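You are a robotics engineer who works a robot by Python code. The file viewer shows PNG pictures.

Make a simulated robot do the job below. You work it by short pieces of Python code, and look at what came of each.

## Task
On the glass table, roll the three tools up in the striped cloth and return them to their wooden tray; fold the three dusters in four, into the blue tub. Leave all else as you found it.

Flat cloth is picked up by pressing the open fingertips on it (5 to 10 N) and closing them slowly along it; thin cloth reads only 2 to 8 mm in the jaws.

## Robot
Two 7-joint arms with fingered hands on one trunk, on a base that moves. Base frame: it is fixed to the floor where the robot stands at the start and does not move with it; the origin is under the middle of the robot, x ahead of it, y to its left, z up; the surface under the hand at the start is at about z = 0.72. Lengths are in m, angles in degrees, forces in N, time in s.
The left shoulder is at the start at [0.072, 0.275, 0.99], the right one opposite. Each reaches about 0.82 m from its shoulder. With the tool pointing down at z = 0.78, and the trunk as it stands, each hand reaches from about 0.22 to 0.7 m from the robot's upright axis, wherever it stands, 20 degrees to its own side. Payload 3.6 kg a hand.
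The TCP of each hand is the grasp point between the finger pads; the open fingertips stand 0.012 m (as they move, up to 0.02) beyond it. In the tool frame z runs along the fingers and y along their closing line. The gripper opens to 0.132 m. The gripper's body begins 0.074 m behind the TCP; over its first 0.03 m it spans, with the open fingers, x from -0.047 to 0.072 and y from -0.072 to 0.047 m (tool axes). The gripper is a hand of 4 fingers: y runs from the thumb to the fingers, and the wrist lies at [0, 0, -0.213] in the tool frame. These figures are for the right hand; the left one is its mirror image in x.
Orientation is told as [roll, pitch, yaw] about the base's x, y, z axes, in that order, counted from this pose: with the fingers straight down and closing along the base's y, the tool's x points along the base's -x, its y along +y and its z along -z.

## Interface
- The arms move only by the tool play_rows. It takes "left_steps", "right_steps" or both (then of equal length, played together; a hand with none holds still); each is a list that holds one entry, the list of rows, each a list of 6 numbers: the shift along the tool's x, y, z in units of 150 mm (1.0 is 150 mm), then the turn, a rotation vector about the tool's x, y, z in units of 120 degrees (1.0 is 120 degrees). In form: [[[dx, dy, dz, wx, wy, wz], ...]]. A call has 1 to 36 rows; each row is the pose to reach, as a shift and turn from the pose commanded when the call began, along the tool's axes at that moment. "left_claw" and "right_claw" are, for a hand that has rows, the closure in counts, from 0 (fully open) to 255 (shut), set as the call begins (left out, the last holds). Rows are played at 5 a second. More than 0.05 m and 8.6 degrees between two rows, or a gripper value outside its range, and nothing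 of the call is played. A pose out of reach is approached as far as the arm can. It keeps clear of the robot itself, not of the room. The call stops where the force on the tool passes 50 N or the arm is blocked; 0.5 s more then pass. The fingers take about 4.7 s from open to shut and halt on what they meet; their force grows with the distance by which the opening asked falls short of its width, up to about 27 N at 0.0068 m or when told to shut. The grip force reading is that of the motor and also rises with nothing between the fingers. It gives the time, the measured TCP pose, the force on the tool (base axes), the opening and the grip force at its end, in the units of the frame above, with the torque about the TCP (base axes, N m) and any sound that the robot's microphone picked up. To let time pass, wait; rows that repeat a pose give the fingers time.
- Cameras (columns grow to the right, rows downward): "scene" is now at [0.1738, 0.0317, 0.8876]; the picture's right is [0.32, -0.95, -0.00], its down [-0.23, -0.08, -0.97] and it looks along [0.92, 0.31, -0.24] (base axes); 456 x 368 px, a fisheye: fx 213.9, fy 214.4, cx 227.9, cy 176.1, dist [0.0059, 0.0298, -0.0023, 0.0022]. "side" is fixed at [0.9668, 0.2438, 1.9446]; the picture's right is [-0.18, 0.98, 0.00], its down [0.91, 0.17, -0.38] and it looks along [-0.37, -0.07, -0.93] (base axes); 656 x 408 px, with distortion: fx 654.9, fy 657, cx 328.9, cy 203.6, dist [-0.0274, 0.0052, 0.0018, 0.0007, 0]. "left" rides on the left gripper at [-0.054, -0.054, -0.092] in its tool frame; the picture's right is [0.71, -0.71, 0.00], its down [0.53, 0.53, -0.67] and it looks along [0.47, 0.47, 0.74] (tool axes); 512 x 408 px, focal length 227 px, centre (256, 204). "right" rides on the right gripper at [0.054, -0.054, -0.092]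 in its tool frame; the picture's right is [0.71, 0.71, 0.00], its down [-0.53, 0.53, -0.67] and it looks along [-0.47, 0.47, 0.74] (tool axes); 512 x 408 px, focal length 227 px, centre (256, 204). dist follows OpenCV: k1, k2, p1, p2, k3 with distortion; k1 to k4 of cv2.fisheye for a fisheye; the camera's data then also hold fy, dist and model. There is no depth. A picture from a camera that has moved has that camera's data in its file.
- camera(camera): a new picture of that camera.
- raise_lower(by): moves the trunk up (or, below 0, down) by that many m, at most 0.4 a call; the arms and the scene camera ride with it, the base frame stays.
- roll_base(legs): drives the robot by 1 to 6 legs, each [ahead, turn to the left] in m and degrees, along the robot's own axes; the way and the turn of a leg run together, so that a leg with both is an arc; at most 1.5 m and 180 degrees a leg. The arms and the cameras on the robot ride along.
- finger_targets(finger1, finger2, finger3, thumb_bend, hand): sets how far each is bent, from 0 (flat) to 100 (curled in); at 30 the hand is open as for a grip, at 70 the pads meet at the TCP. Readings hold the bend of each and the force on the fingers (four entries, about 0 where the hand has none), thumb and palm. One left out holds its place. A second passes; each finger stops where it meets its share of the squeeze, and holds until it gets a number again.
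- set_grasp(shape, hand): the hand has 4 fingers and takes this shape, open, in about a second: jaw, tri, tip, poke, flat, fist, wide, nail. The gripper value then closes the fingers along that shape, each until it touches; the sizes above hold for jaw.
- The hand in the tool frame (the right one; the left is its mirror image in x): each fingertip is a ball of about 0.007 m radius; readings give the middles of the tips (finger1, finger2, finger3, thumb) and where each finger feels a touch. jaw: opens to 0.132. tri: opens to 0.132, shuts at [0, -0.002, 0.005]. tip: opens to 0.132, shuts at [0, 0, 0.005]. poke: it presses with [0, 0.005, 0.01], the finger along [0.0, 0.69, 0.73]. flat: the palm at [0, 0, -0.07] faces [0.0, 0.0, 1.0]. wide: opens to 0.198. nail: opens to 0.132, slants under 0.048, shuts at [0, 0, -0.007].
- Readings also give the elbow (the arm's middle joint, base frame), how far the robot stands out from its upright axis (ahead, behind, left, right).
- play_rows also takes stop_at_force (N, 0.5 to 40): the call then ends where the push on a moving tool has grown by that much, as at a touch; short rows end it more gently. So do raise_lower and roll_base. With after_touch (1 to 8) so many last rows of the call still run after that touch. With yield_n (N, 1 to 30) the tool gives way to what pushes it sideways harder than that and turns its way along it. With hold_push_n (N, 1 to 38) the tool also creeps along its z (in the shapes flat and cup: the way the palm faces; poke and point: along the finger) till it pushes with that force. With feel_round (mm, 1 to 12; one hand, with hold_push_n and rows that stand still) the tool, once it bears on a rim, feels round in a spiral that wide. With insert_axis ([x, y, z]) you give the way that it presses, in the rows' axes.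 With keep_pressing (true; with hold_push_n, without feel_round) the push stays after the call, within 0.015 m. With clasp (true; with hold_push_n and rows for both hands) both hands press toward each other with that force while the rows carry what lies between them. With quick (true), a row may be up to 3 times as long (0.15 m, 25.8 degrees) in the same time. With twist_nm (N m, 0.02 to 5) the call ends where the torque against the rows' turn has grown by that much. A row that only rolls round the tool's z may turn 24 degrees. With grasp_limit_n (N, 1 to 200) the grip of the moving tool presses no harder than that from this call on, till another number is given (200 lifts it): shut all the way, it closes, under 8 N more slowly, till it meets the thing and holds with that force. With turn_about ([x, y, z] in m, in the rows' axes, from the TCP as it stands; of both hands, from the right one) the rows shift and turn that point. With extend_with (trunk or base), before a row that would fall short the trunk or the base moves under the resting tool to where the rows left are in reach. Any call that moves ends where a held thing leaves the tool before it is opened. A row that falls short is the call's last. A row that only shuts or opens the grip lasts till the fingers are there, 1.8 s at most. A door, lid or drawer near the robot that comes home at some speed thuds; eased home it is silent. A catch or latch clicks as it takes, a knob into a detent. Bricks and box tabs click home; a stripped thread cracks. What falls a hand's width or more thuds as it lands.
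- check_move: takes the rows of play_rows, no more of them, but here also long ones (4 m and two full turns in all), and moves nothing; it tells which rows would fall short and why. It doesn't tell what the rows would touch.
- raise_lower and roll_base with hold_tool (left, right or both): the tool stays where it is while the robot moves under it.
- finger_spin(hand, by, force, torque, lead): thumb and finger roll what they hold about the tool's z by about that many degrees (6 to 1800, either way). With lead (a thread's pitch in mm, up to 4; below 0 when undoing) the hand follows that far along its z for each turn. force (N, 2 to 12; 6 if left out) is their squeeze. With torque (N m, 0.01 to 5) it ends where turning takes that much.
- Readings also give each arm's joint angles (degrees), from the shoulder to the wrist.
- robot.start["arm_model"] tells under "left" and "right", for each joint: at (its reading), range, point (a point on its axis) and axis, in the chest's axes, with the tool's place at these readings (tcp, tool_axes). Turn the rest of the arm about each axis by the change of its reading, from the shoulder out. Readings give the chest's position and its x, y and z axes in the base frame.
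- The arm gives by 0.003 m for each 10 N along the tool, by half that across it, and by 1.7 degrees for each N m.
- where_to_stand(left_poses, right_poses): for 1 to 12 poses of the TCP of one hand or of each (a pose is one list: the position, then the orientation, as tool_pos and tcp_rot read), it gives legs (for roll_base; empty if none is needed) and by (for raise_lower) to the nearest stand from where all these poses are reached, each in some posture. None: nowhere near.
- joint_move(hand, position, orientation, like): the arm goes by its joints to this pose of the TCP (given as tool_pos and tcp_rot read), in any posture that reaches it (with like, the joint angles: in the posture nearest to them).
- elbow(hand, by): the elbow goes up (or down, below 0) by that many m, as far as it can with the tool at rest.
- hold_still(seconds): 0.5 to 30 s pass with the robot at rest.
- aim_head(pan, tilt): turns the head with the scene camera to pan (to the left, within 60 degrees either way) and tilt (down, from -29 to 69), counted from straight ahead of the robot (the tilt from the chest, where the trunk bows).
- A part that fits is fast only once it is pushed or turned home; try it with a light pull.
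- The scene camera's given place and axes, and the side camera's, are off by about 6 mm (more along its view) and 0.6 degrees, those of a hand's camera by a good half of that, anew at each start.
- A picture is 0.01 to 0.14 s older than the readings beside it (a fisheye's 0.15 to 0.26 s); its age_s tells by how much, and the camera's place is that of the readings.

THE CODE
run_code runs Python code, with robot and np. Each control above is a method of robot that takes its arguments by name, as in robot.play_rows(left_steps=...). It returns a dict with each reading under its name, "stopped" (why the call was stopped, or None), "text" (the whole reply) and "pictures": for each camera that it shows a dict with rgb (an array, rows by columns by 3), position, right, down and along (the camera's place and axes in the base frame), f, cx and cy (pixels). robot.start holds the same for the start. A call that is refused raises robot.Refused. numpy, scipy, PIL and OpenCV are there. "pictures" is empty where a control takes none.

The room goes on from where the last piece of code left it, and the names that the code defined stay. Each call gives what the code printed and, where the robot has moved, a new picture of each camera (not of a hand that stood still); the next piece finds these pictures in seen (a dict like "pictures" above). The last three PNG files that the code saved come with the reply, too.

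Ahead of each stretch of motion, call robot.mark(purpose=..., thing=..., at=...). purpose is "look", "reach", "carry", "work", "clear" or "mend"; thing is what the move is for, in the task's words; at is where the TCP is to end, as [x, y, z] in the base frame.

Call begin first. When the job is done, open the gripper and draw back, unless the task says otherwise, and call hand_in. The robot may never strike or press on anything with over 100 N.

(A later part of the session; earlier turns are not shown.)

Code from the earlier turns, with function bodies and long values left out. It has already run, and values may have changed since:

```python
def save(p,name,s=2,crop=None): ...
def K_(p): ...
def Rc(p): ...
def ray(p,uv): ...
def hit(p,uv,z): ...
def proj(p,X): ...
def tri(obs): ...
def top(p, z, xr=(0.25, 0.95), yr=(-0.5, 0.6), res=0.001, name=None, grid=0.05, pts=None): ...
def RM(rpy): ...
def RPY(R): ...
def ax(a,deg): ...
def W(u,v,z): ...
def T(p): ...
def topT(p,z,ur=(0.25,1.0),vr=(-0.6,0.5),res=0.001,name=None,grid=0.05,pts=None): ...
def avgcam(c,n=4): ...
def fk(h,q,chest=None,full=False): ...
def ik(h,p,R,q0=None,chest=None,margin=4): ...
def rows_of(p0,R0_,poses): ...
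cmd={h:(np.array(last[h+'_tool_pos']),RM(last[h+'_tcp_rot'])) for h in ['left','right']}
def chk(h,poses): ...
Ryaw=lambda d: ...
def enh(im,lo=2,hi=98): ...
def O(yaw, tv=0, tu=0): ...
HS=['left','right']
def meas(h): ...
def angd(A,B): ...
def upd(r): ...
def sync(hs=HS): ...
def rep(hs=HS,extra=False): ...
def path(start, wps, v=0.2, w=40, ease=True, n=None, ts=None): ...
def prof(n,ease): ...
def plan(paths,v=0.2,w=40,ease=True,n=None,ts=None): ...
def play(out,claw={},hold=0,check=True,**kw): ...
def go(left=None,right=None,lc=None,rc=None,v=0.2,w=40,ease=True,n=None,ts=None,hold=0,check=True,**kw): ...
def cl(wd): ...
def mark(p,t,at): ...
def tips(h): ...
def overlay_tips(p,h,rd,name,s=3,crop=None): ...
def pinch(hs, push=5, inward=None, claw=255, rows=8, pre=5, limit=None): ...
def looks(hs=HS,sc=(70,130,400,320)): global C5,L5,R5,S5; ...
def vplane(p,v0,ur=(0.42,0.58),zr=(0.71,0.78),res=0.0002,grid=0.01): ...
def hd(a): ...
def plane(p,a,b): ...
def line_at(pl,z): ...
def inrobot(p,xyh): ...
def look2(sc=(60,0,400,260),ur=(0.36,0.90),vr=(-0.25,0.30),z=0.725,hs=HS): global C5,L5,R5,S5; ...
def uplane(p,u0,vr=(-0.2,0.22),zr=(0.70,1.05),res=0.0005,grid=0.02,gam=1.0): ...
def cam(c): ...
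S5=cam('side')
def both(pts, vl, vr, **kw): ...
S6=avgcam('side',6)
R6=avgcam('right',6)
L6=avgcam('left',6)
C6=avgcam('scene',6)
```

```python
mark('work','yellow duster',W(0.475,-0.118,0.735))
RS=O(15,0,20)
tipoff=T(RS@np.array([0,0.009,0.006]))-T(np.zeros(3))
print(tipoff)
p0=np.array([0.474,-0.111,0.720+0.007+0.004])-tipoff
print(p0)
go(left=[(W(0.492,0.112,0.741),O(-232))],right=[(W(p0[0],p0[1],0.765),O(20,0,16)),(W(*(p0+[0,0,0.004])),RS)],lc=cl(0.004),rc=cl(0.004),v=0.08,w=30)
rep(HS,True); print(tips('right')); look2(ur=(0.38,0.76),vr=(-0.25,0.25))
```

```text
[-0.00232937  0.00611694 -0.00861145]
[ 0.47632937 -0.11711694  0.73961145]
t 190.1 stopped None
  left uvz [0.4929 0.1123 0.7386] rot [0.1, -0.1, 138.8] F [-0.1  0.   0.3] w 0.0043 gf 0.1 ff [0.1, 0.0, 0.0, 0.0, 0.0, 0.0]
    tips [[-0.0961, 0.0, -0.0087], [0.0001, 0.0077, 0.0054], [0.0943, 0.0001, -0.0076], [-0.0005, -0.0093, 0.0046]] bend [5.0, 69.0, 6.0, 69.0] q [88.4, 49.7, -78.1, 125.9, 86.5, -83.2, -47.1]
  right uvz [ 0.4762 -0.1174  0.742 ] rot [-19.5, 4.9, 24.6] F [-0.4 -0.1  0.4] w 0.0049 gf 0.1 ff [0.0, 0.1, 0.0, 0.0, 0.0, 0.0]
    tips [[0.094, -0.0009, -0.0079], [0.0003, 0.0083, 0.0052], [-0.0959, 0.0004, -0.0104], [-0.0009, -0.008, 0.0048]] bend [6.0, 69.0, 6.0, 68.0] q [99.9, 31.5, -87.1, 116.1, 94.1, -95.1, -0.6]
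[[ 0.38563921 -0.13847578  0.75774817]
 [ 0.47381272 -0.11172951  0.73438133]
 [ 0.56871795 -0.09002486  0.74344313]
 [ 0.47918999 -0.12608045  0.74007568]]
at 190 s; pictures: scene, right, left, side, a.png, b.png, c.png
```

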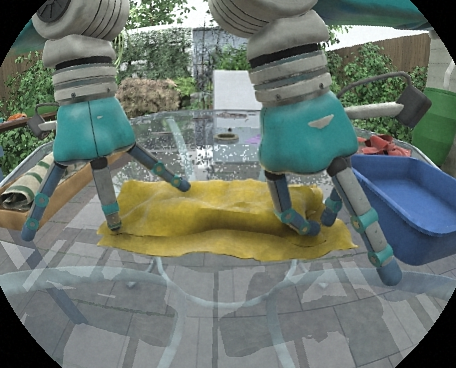

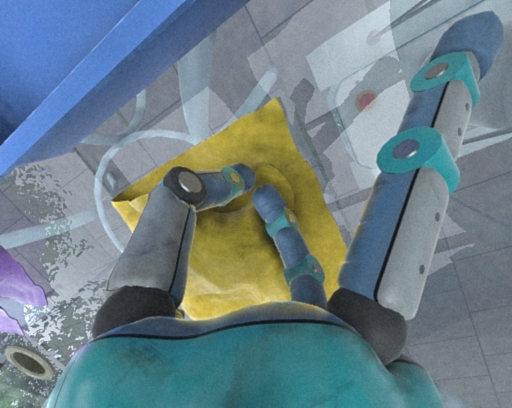

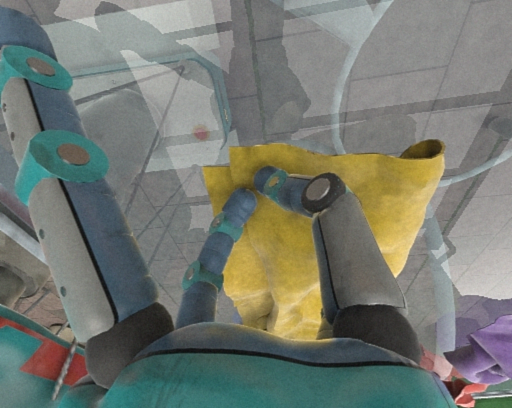

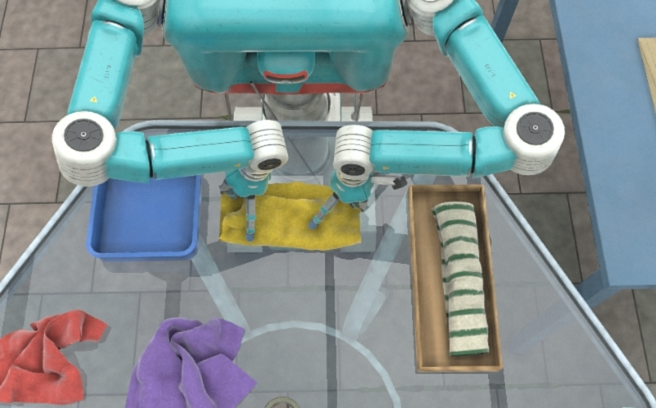

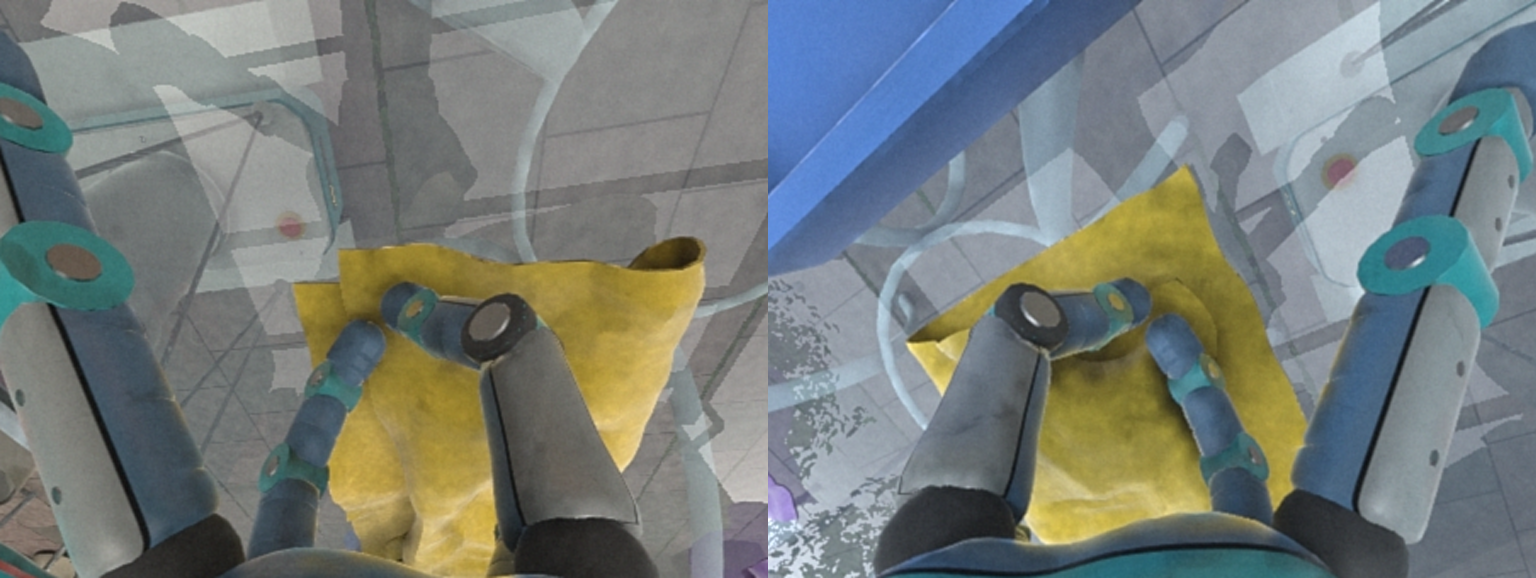

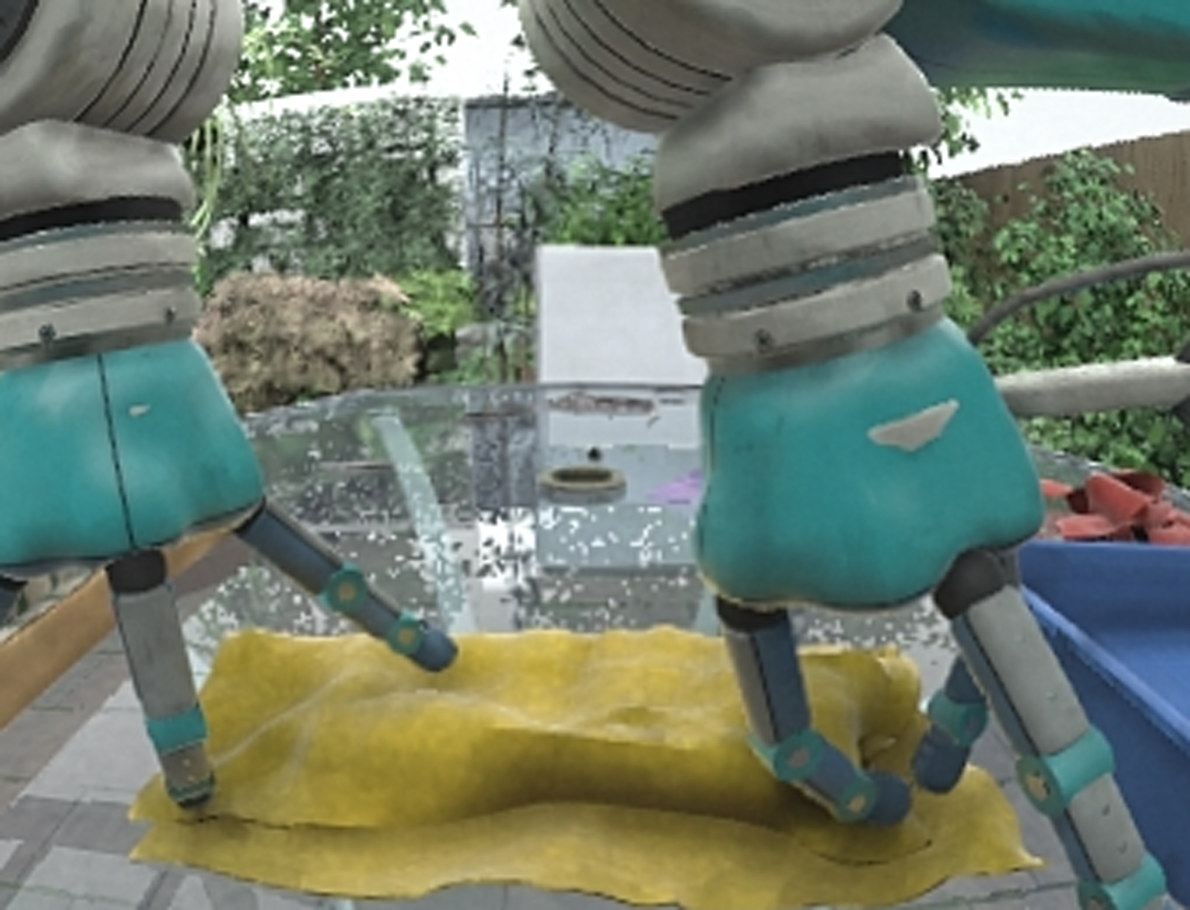

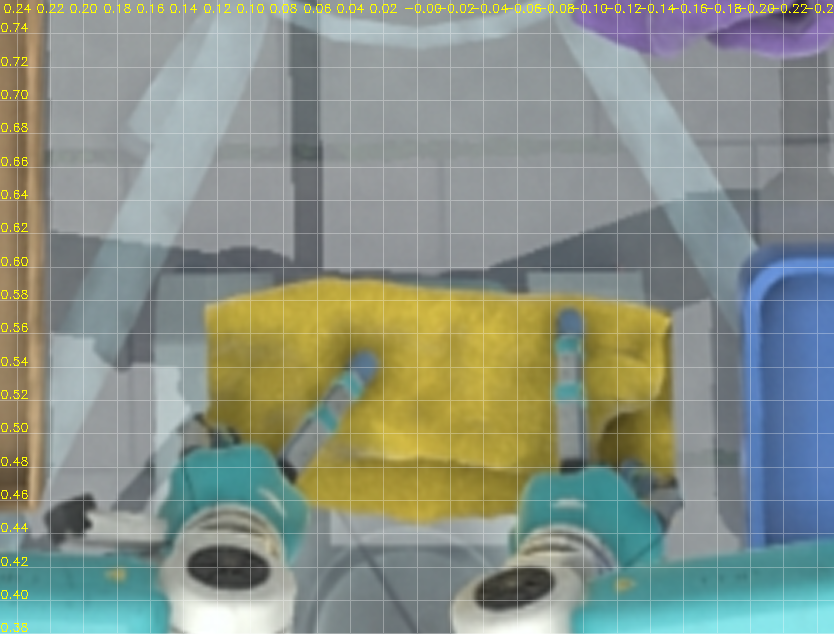

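```python
mark('work','yellow duster',W(0.464,-0.147,0.737))
play({'left':[cmd['left']]*5},hold_push_n=6,keep_pressing=True,check=False)
p,R=cmd['right']; d=W(-0.013,-0.028,0)-W(0,0,0)
rows=[(p,R)]*4+[(p+d*x,R) for x in prof(7,True)]
play({'right':rows},hold_push_n=2.5,insert_axis=list(map(float,R.T@np.array([0,0,-1.0]))),check=False)
rep(HS); print(tips('right')); look2(ur=(0.38,0.76),vr=(-0.25,0.25))
```

```text
t 194.0 stopped None
  left uvz [0.4931 0.1118 0.7342] rot [0.1, 0.0, 138.8] F [0.5 0.1 5.1] w 0.0054 gf 0.0 ff [0.0, 0.0, 0.0, 0.0, 0.0, 0.0]
  right uvz [ 0.4637 -0.1458  0.7341] rot [-19.4, 4.8, 24.7] F [0.  0.2 1.5] w 0.0049 gf 0.0 ff [0.0, 0.0, 0.0, 0.0, 0.0, 0.0]
[[ 0.37310097 -0.16610019  0.74870269]
 [ 0.46127988 -0.14012139  0.72649028]
 [ 0.55613877 -0.11828448  0.73571801]
 [ 0.46655564 -0.1559712   0.73238433]]
at 194 s; pictures: scene, right, left, side, a.png, b.png, c.png
```

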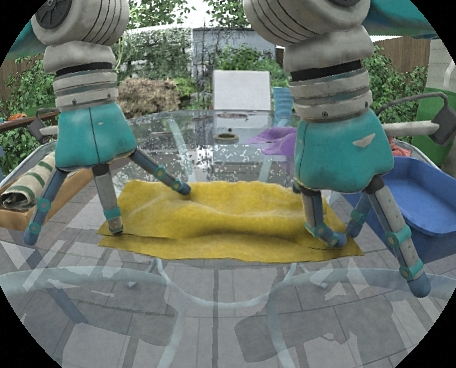

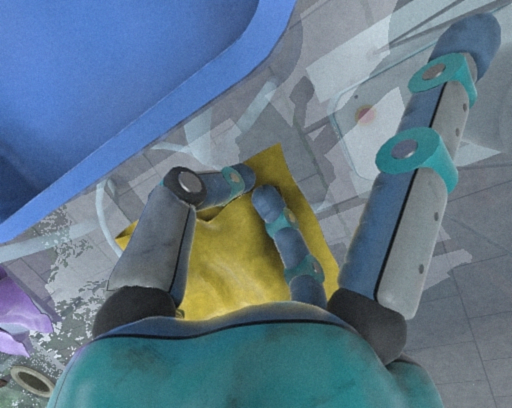

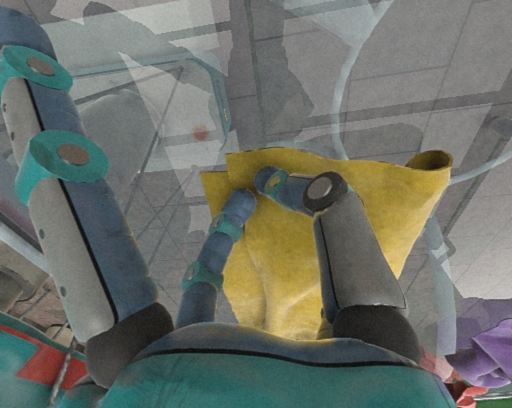

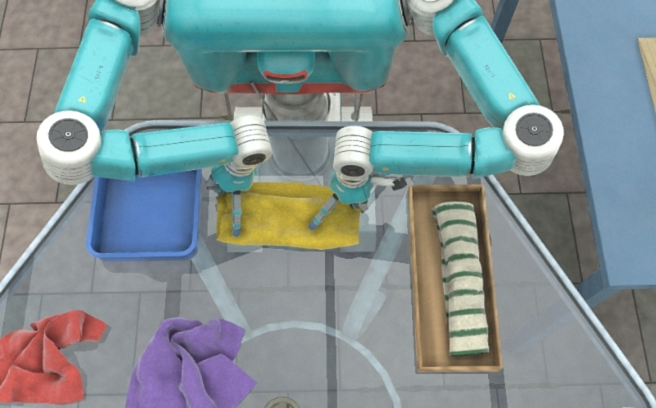

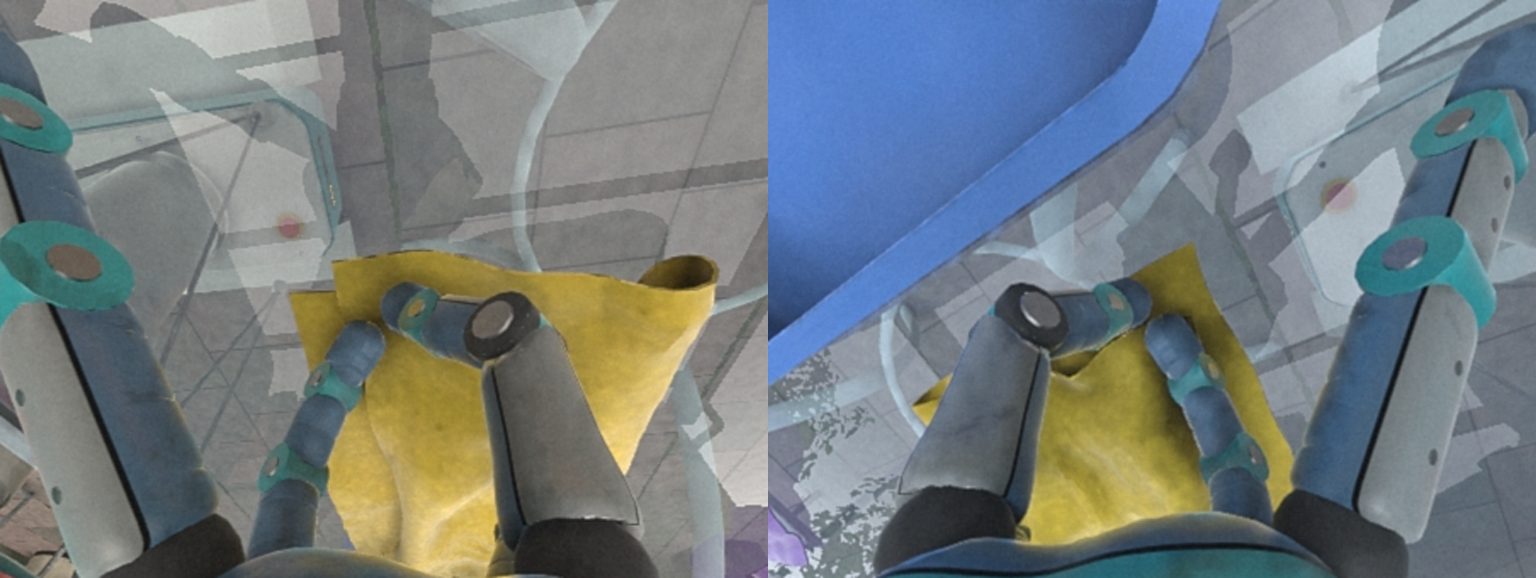

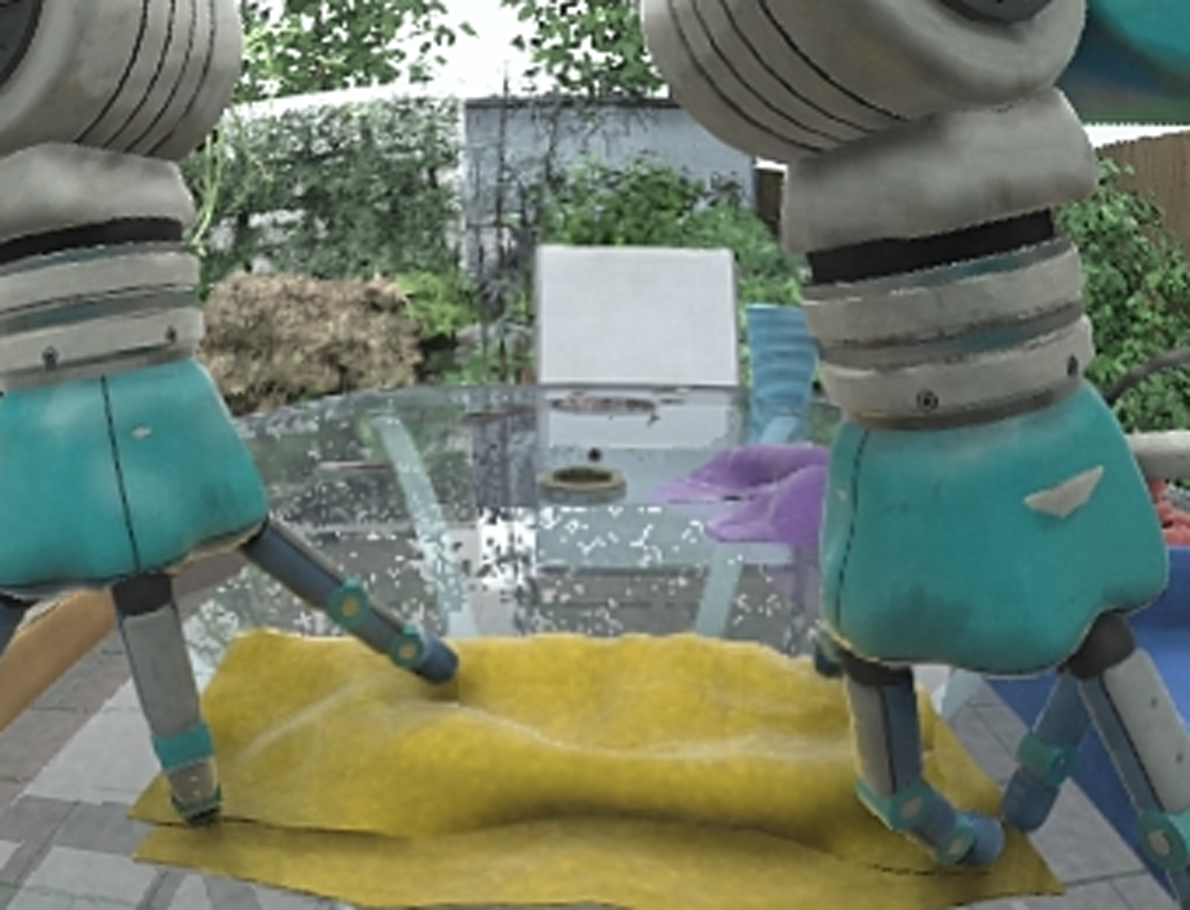

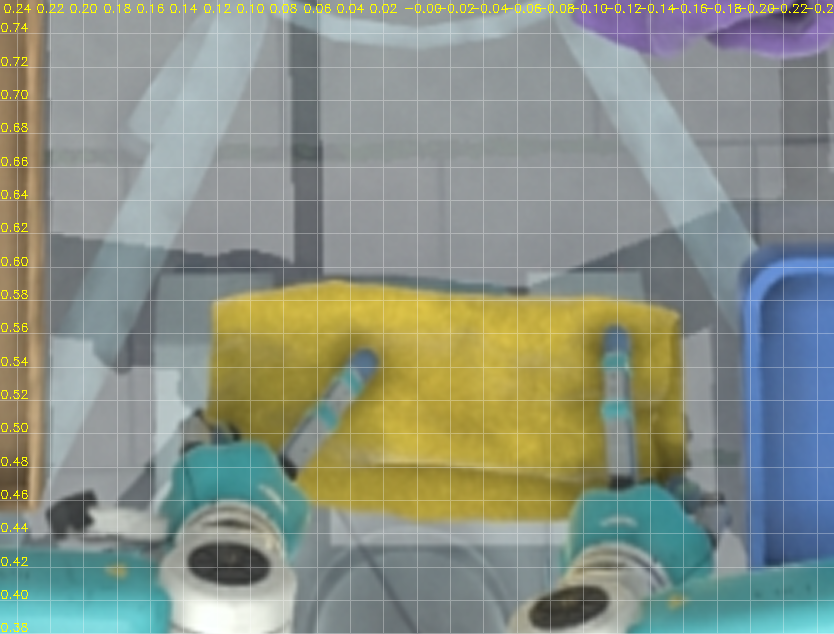

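```python
mark('reach','yellow duster',W(0.514,-0.0215,0.752))
cmd['left']=meas('left'); cmd['right']=meas('right')
go(left=[(W(0.493,0.116,0.765),O(-232)),(W(0.50,0.17,0.81),O(-232)),(W(0.51,0.21,0.85),O(-232))],
   right=[(W(0.466,-0.140,0.762),O(14,0,18)),(W(0.495,-0.07,0.78),O(3,0,6)),(W(0.514,-0.0215,0.757),O(-3))],rc=cl(0.038),v=0.12,w=35)
rep(HS); print(tips('right')); look2(ur=(0.36,0.66),vr=(-0.45,0.15),hs=['right'])
topT(S5,0.775,ur=(0.36,0.66),vr=(-0.45,-0.15),res=0.0004,name='a.png',grid=0.02)
```

```text
t 196.0 stopped None
  left uvz [0.5101 0.2106 0.8478] rot [0.2, 0.0, 138.3] F [-0.   0.4  0.2] w 0.0046 gf 0.0 ff [0.1, 0.1, 0.1, 0.0, 0.0, 0.0]
  right uvz [ 0.5142 -0.0217  0.7568] rot [0.1, 0.2, 7.1] F [-0.4 -0.4  0.2] w 0.0392 gf 0.1 ff [0.1, 0.1, 0.0, 0.0, 0.0, 0.0]
[[ 0.42073142 -0.01600622  0.76442754]
 [ 0.51600782  0.00416382  0.75204419]
 [ 0.61003212 -0.02682648  0.76686587]
 [ 0.5129306  -0.04744402  0.75165431]]
at 196 s; pictures: scene, right, left, side, b.png, c.png, a.png
```

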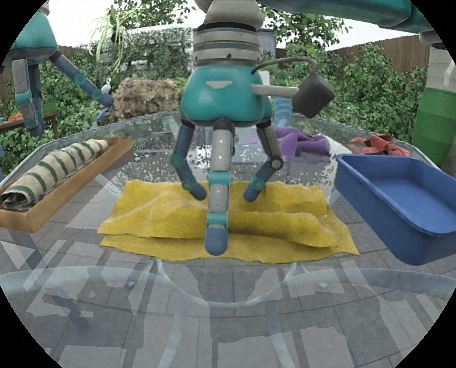

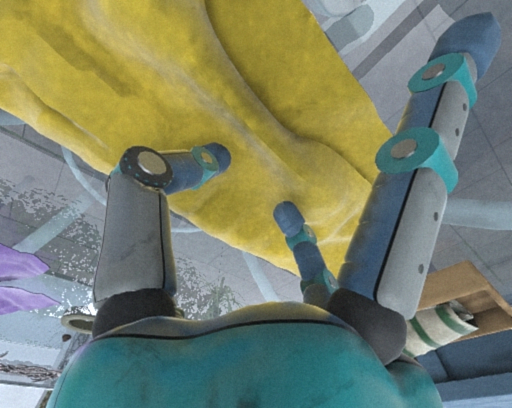

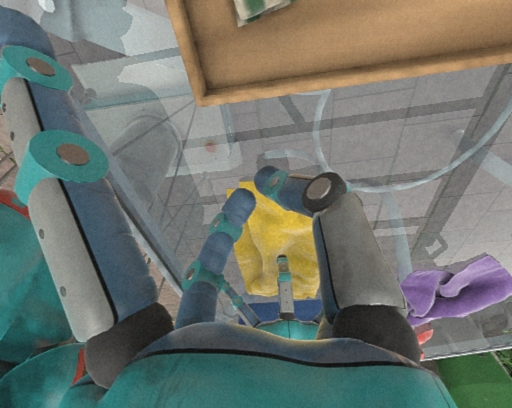

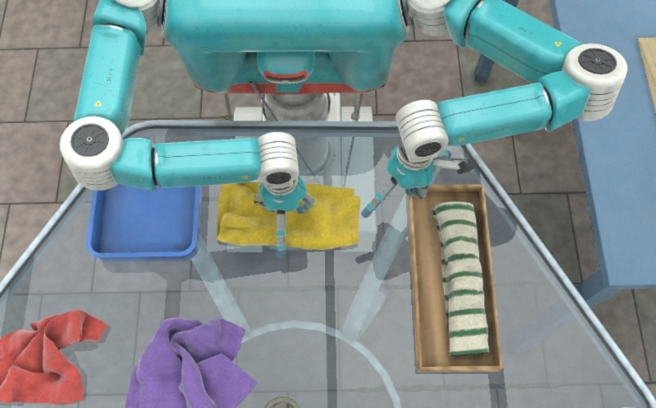

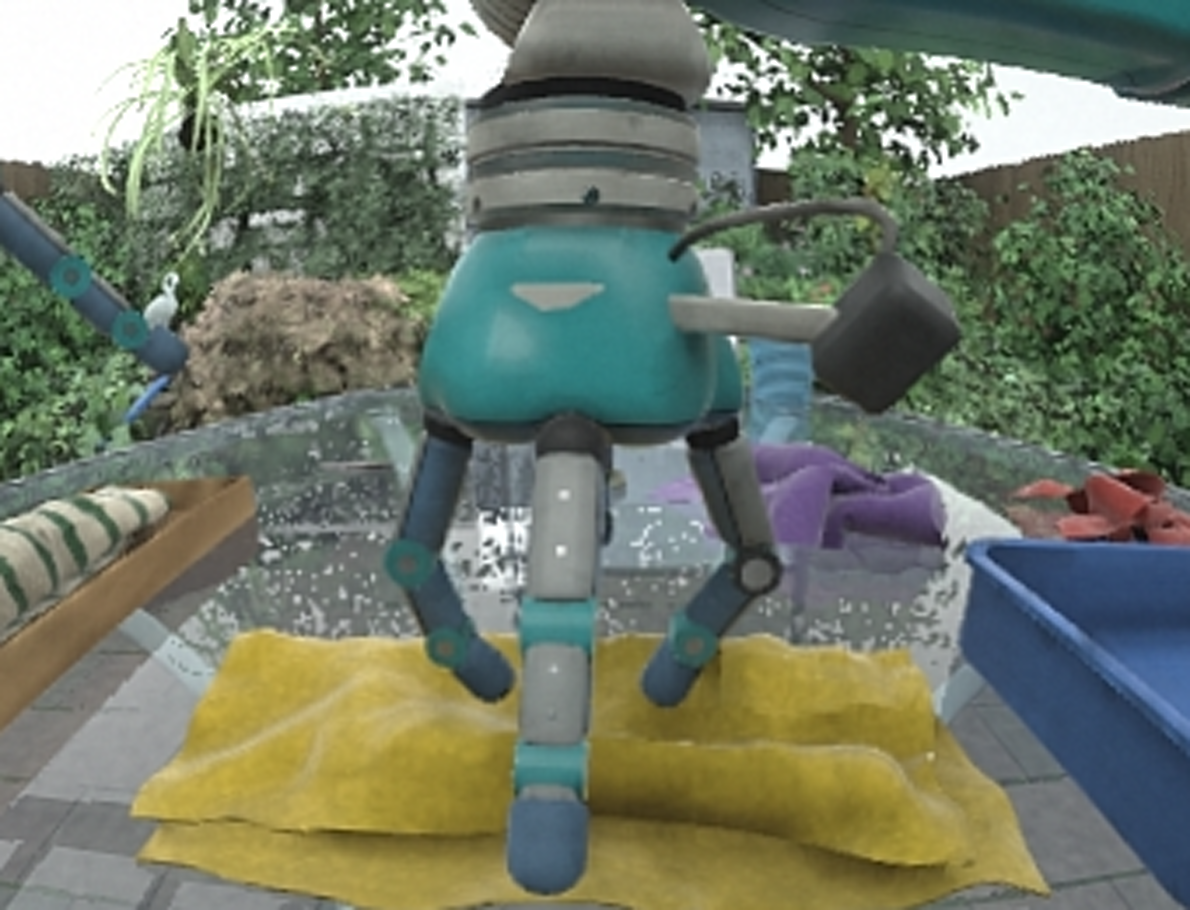

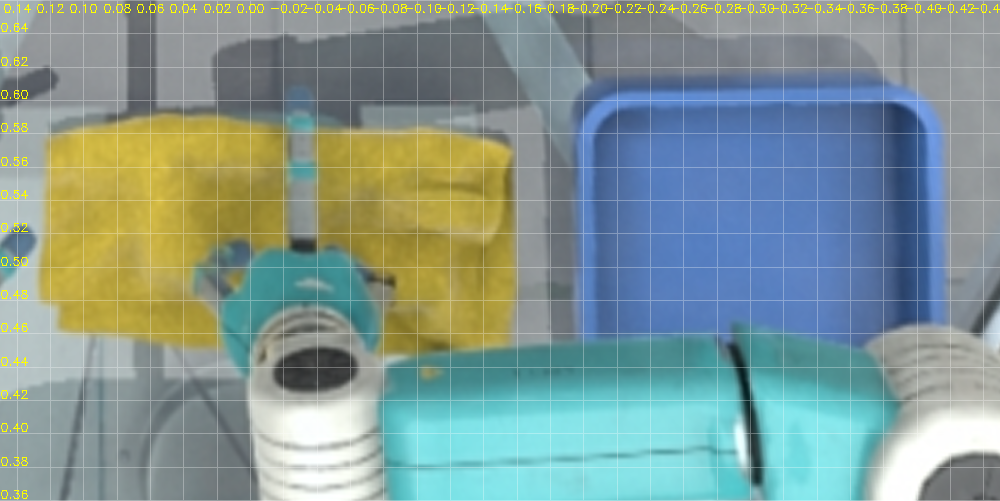

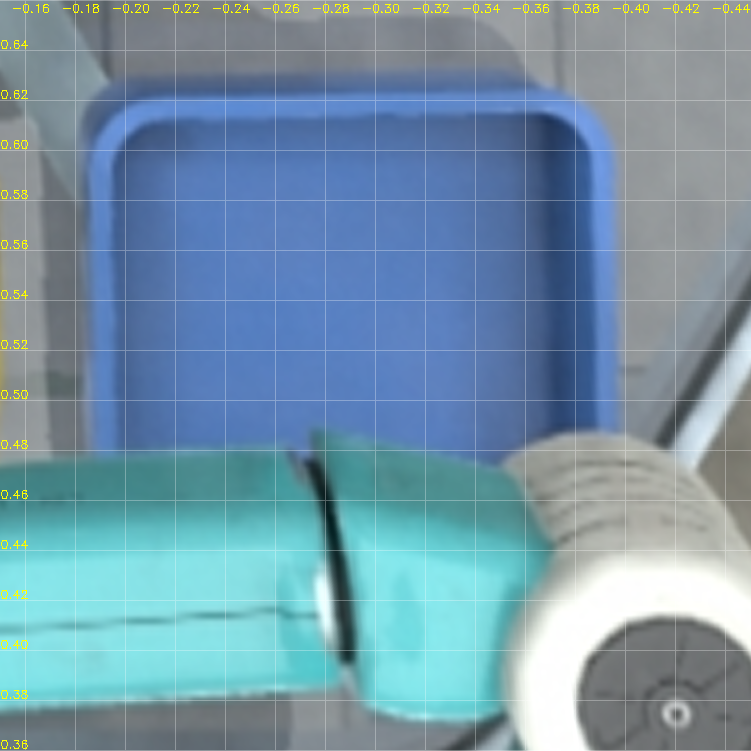

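```python
mark('reach','yellow duster',W(0.514,-0.0215,0.732))
go(right=[(W(0.515,-0.0215,0.7365),O(-3))],v=0.06)
pinch(['right'],7,limit=10)
mark('work','yellow duster',W(0.515,-0.0215,0.79))
go(right=[(W(0.515,-0.0215,0.79),O(-3))],v=0.06)
rep(['right'],True); look2(ur=(0.36,0.66),vr=(-0.45,0.15),hs=['right'])
```

```text
t 198.5 stopped None
  right uvz [ 0.5154 -0.0214  0.7286] rot [0.0, 0.2, 7.1] F [-0.3 -0.7  1.8] w 0.034 gf 4.2 ff [0.1, 0.1, 0.1, 0.0, 0.1, 0.1]
t 200.0 stopped stopped in row 1 (right hand): the held thing left the tool; the commanded pose is now the measured one
  right uvz [ 0.5148 -0.0218  0.7299] rot [0.2, 0.1, 7.1] F [-0.3 -1.9 10.3] w 0.0065 gf 0.1 ff [0.0, 0.0, 0.0, 0.0, 0.0, 0.0]
    tips [[0.0954, 0.0004, -0.009], [0.0, 0.0077, 0.0042], [-0.0952, 0.0004, -0.0093], [0.0, -0.0075, 0.0044]] bend [5.0, 70.0, 6.0, 68.0] q [95.7, 27.7, -81.9, 104.9, 88.4, -80.9, 10.1]
  ! stopped in row 1 (right hand): the held thing left the tool; the commanded pose is now the measured one
t 202.4 stopped None
  right uvz [ 0.5149 -0.0214  0.7868] rot [0.1, 0.2, 7.1] F [-0.1  0.2  0. ] w 0.0 gf 3.4 ff [0.0, 0.0, 0.0, 0.0, 0.0, 0.0]
    tips [[0.0891, -0.0005, -0.002], [0.0007, 0.005, 0.0062], [-0.0883, -0.001, -0.0047], [-0.0001, -0.0053, 0.0057]] bend [13.0, 70.0, 14.0, 70.0] q [100.2, 29.7, -76.7, 105.6, 94.7, -85.6, 9.8]
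at 203 s; pictures: scene, right, side, a.png, b.png, c.png
```

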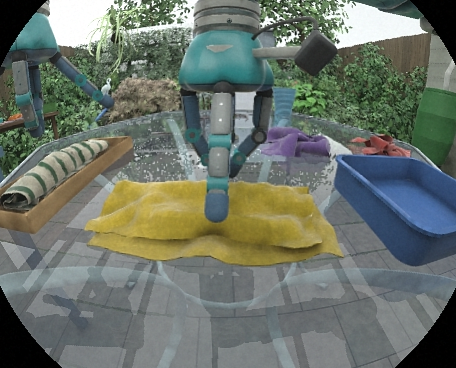

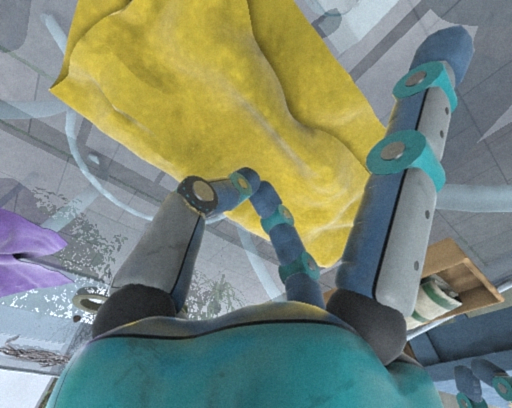

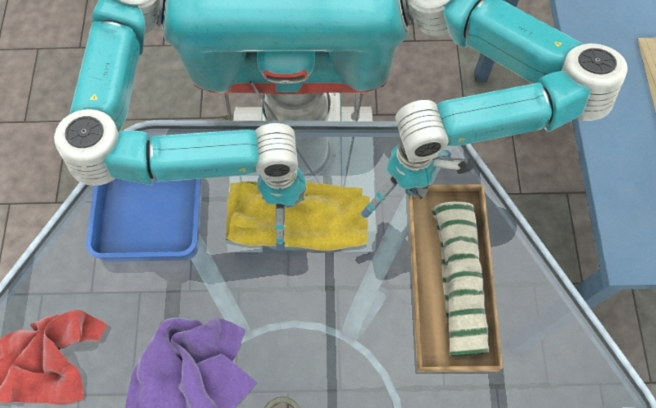

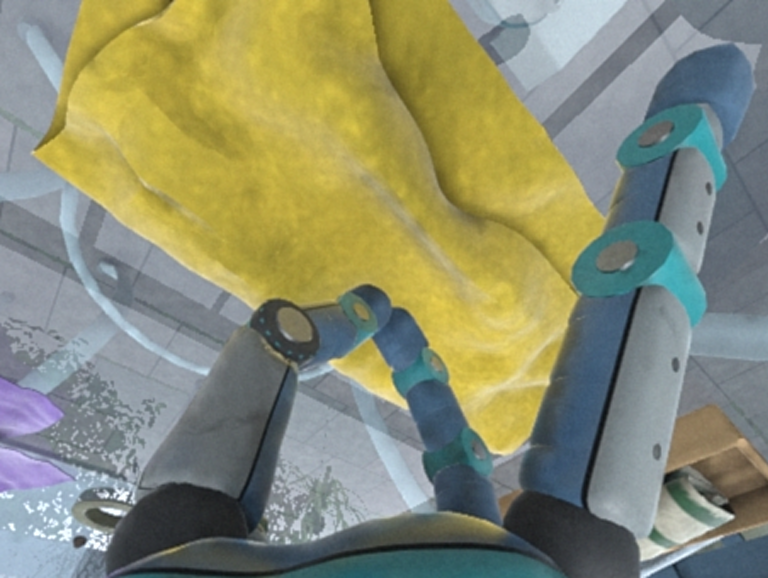

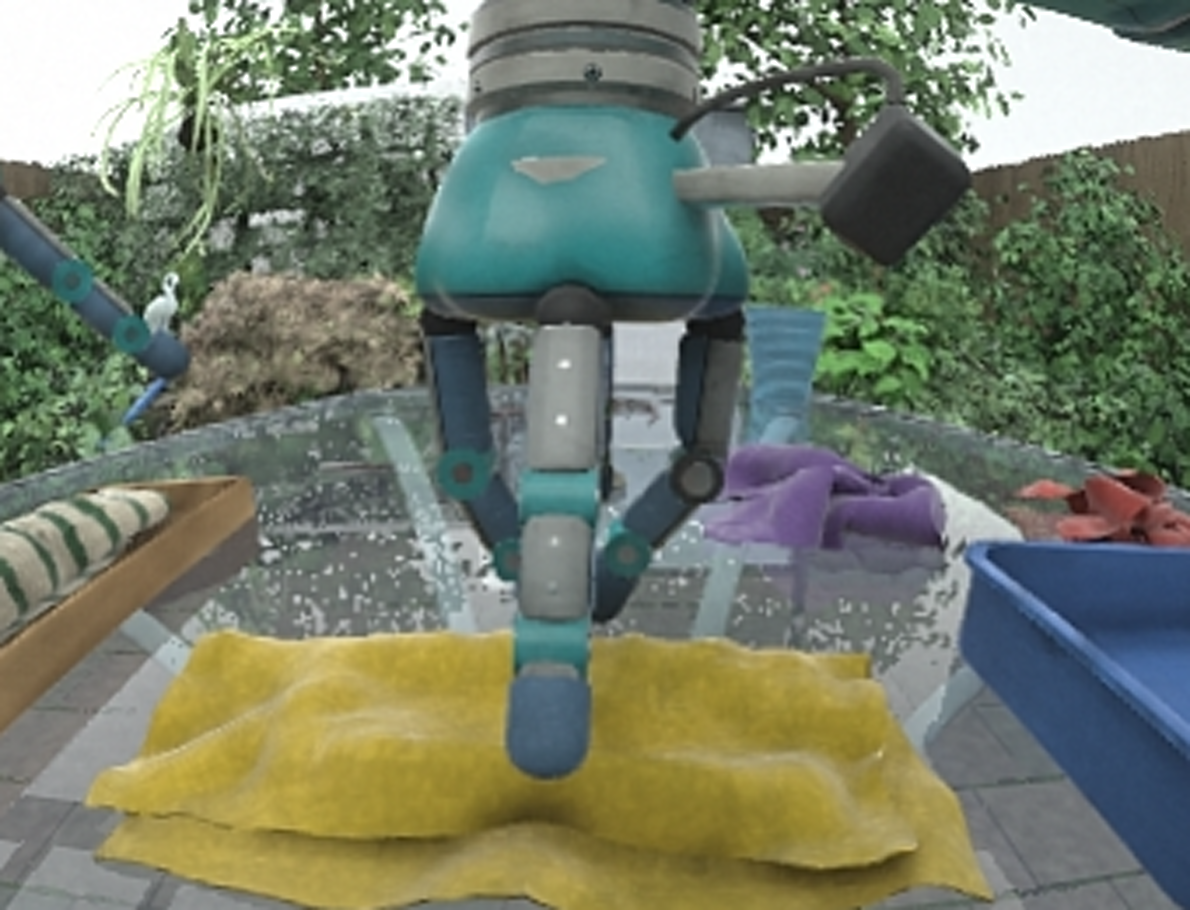

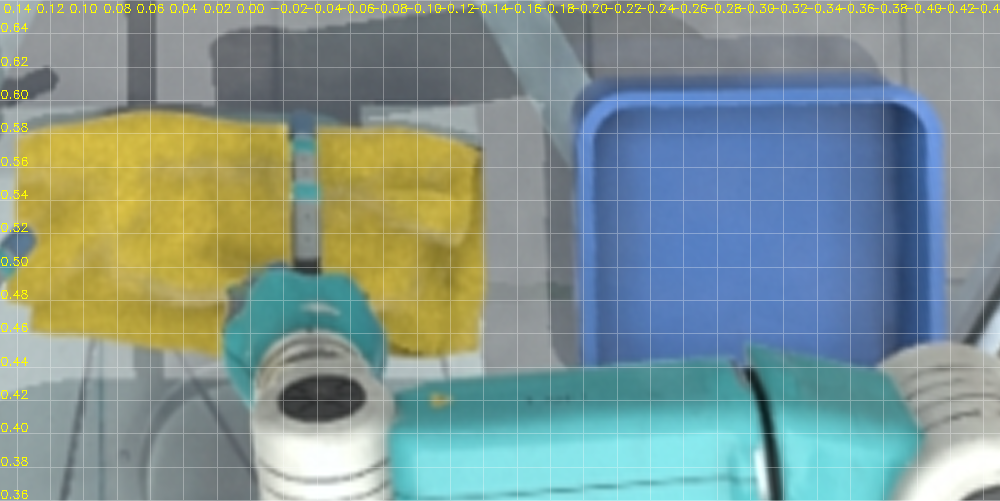

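```python
mark('mend','yellow duster',W(0.519,-0.002,0.735))
go(right=[(W(0.519,-0.002,0.760),O(-3.5)),(W(0.519,-0.002,0.739),O(-3.5))],rc=cl(0.062),v=0.045)
rep(['right'],True)
play({'right':[cmd['right']]*8},hold_push_n=6,keep_pressing=True,check=False); rep(['right'],True)
look2(ur=(0.36,0.66),vr=(-0.25,0.2),hs=['right'])
```

```text
t 204.3 stopped None
  right uvz [ 0.519  -0.0019  0.7356] rot [0.1, 0.2, 7.1] F [-0.3  0.4  0.2] w 0.0624 gf 0.1 ff [0.0, 0.1, 0.0, 0.0, 0.1, 0.0]
    tips [[0.0938, 0.0001, -0.0067], [0.0001, 0.0381, 0.005], [-0.0959, -0.0004, -0.0089], [-0.0003, -0.0375, 0.0053]] bend [7.0, 51.0, 5.0, 51.0] q [96.4, 24.3, -80.6, 100.7, 89.1, -82.2, 9.3]
t 206.1 stopped None
  right uvz [ 0.5194 -0.0016  0.7312] rot [0.0, 0.1, 7.1] F [-0.3 -0.5  5.8] w 0.0626 gf 0.0 ff [0.0, 0.1, 0.0, 0.1, 0.1, 0.0]
    tips [[0.0938, 0.0001, -0.0067], [0.0001, 0.0381, 0.005], [-0.0959, -0.0004, -0.0089], [-0.0003, -0.0375, 0.0053]] bend [7.0, 51.0, 5.0, 51.0] q [96.1, 24.0, -80.9, 100.5, 88.5, -82.0, 9.3]
at 207 s; pictures: scene, right, side, a.png, b.png, c.png
```

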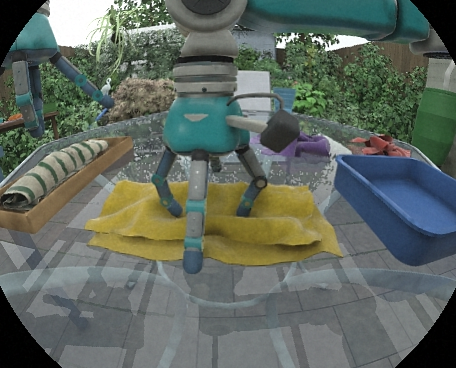

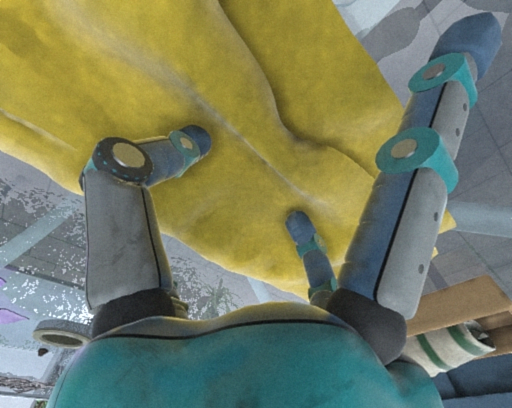

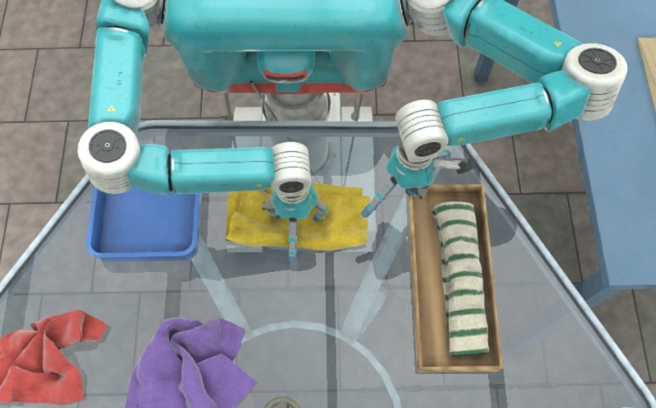

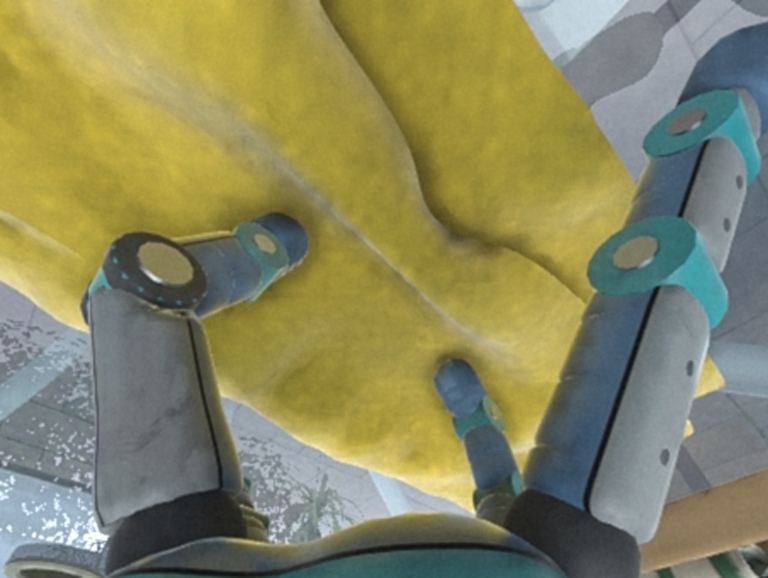

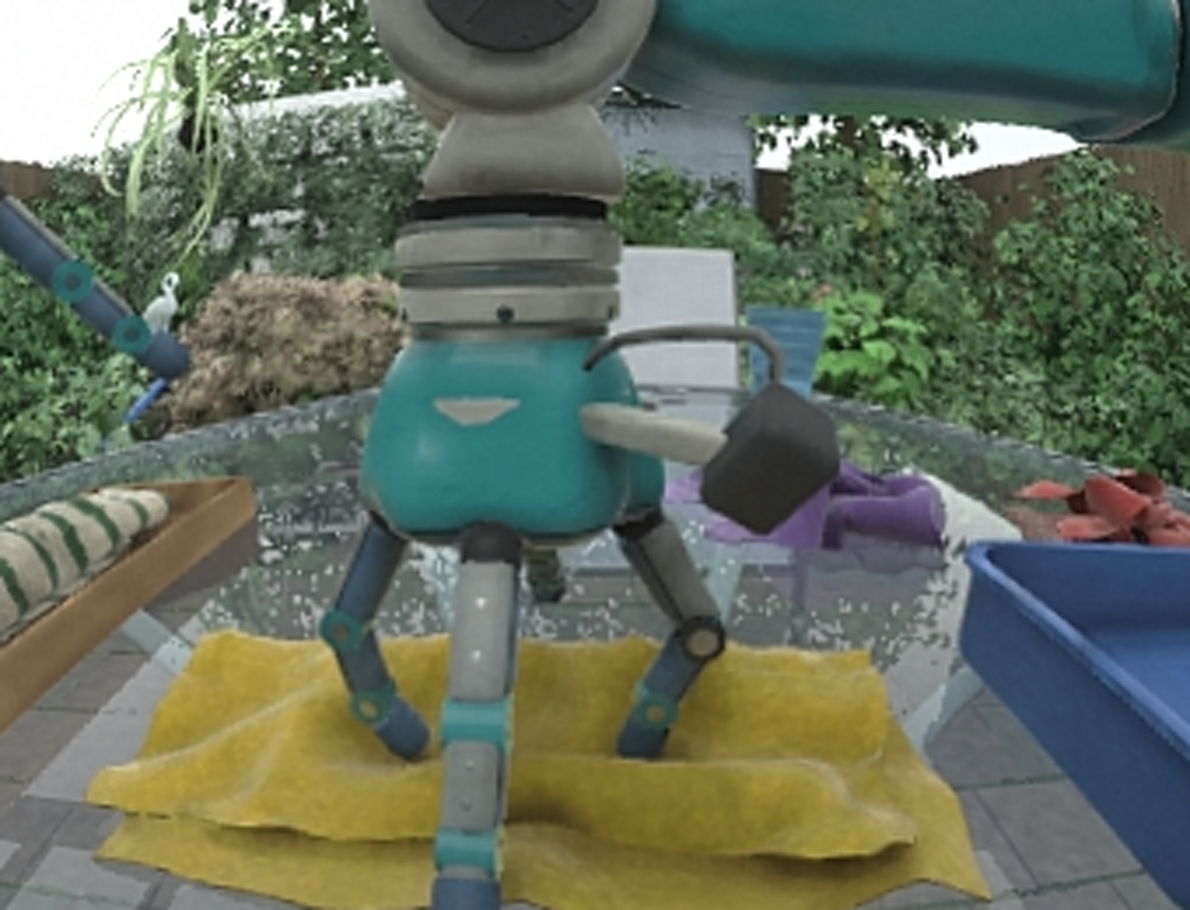

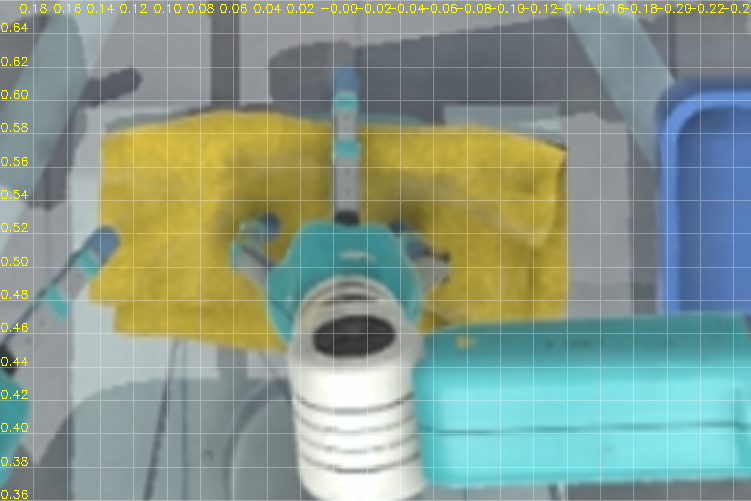

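```python
mark('work','yellow duster',W(0.519,-0.002,0.731))
play({'right':[cmd['right']]*6},{'right':cl(0.034)},hold_push_n=7,keep_pressing=True,check=False); rep(['right'],True)
look2(ur=(0.36,0.66),vr=(-0.25,0.2),hs=['right'])
```

```text
t 209.5 stopped None
  right uvz [ 0.5191 -0.0011  0.729 ] rot [0.1, 0.1, 7.1] F [ 0.4 -0.1  8.5] w 0.0243 gf 0.3 ff [0.1, 0.0, 0.1, 0.0, 0.1, 0.0]
    tips [[0.0892, 0.0, -0.0041], [0.0001, 0.0142, 0.0032], [-0.091, 0.0001, -0.0056], [-0.0001, -0.0132, 0.0029]] bend [11.0, 67.0, 11.0, 63.0] q [95.8, 23.9, -81.1, 100.5, 88.2, -81.8, 9.3]
at 210 s; pictures: scene, right, side, a.png, b.png, c.png
```

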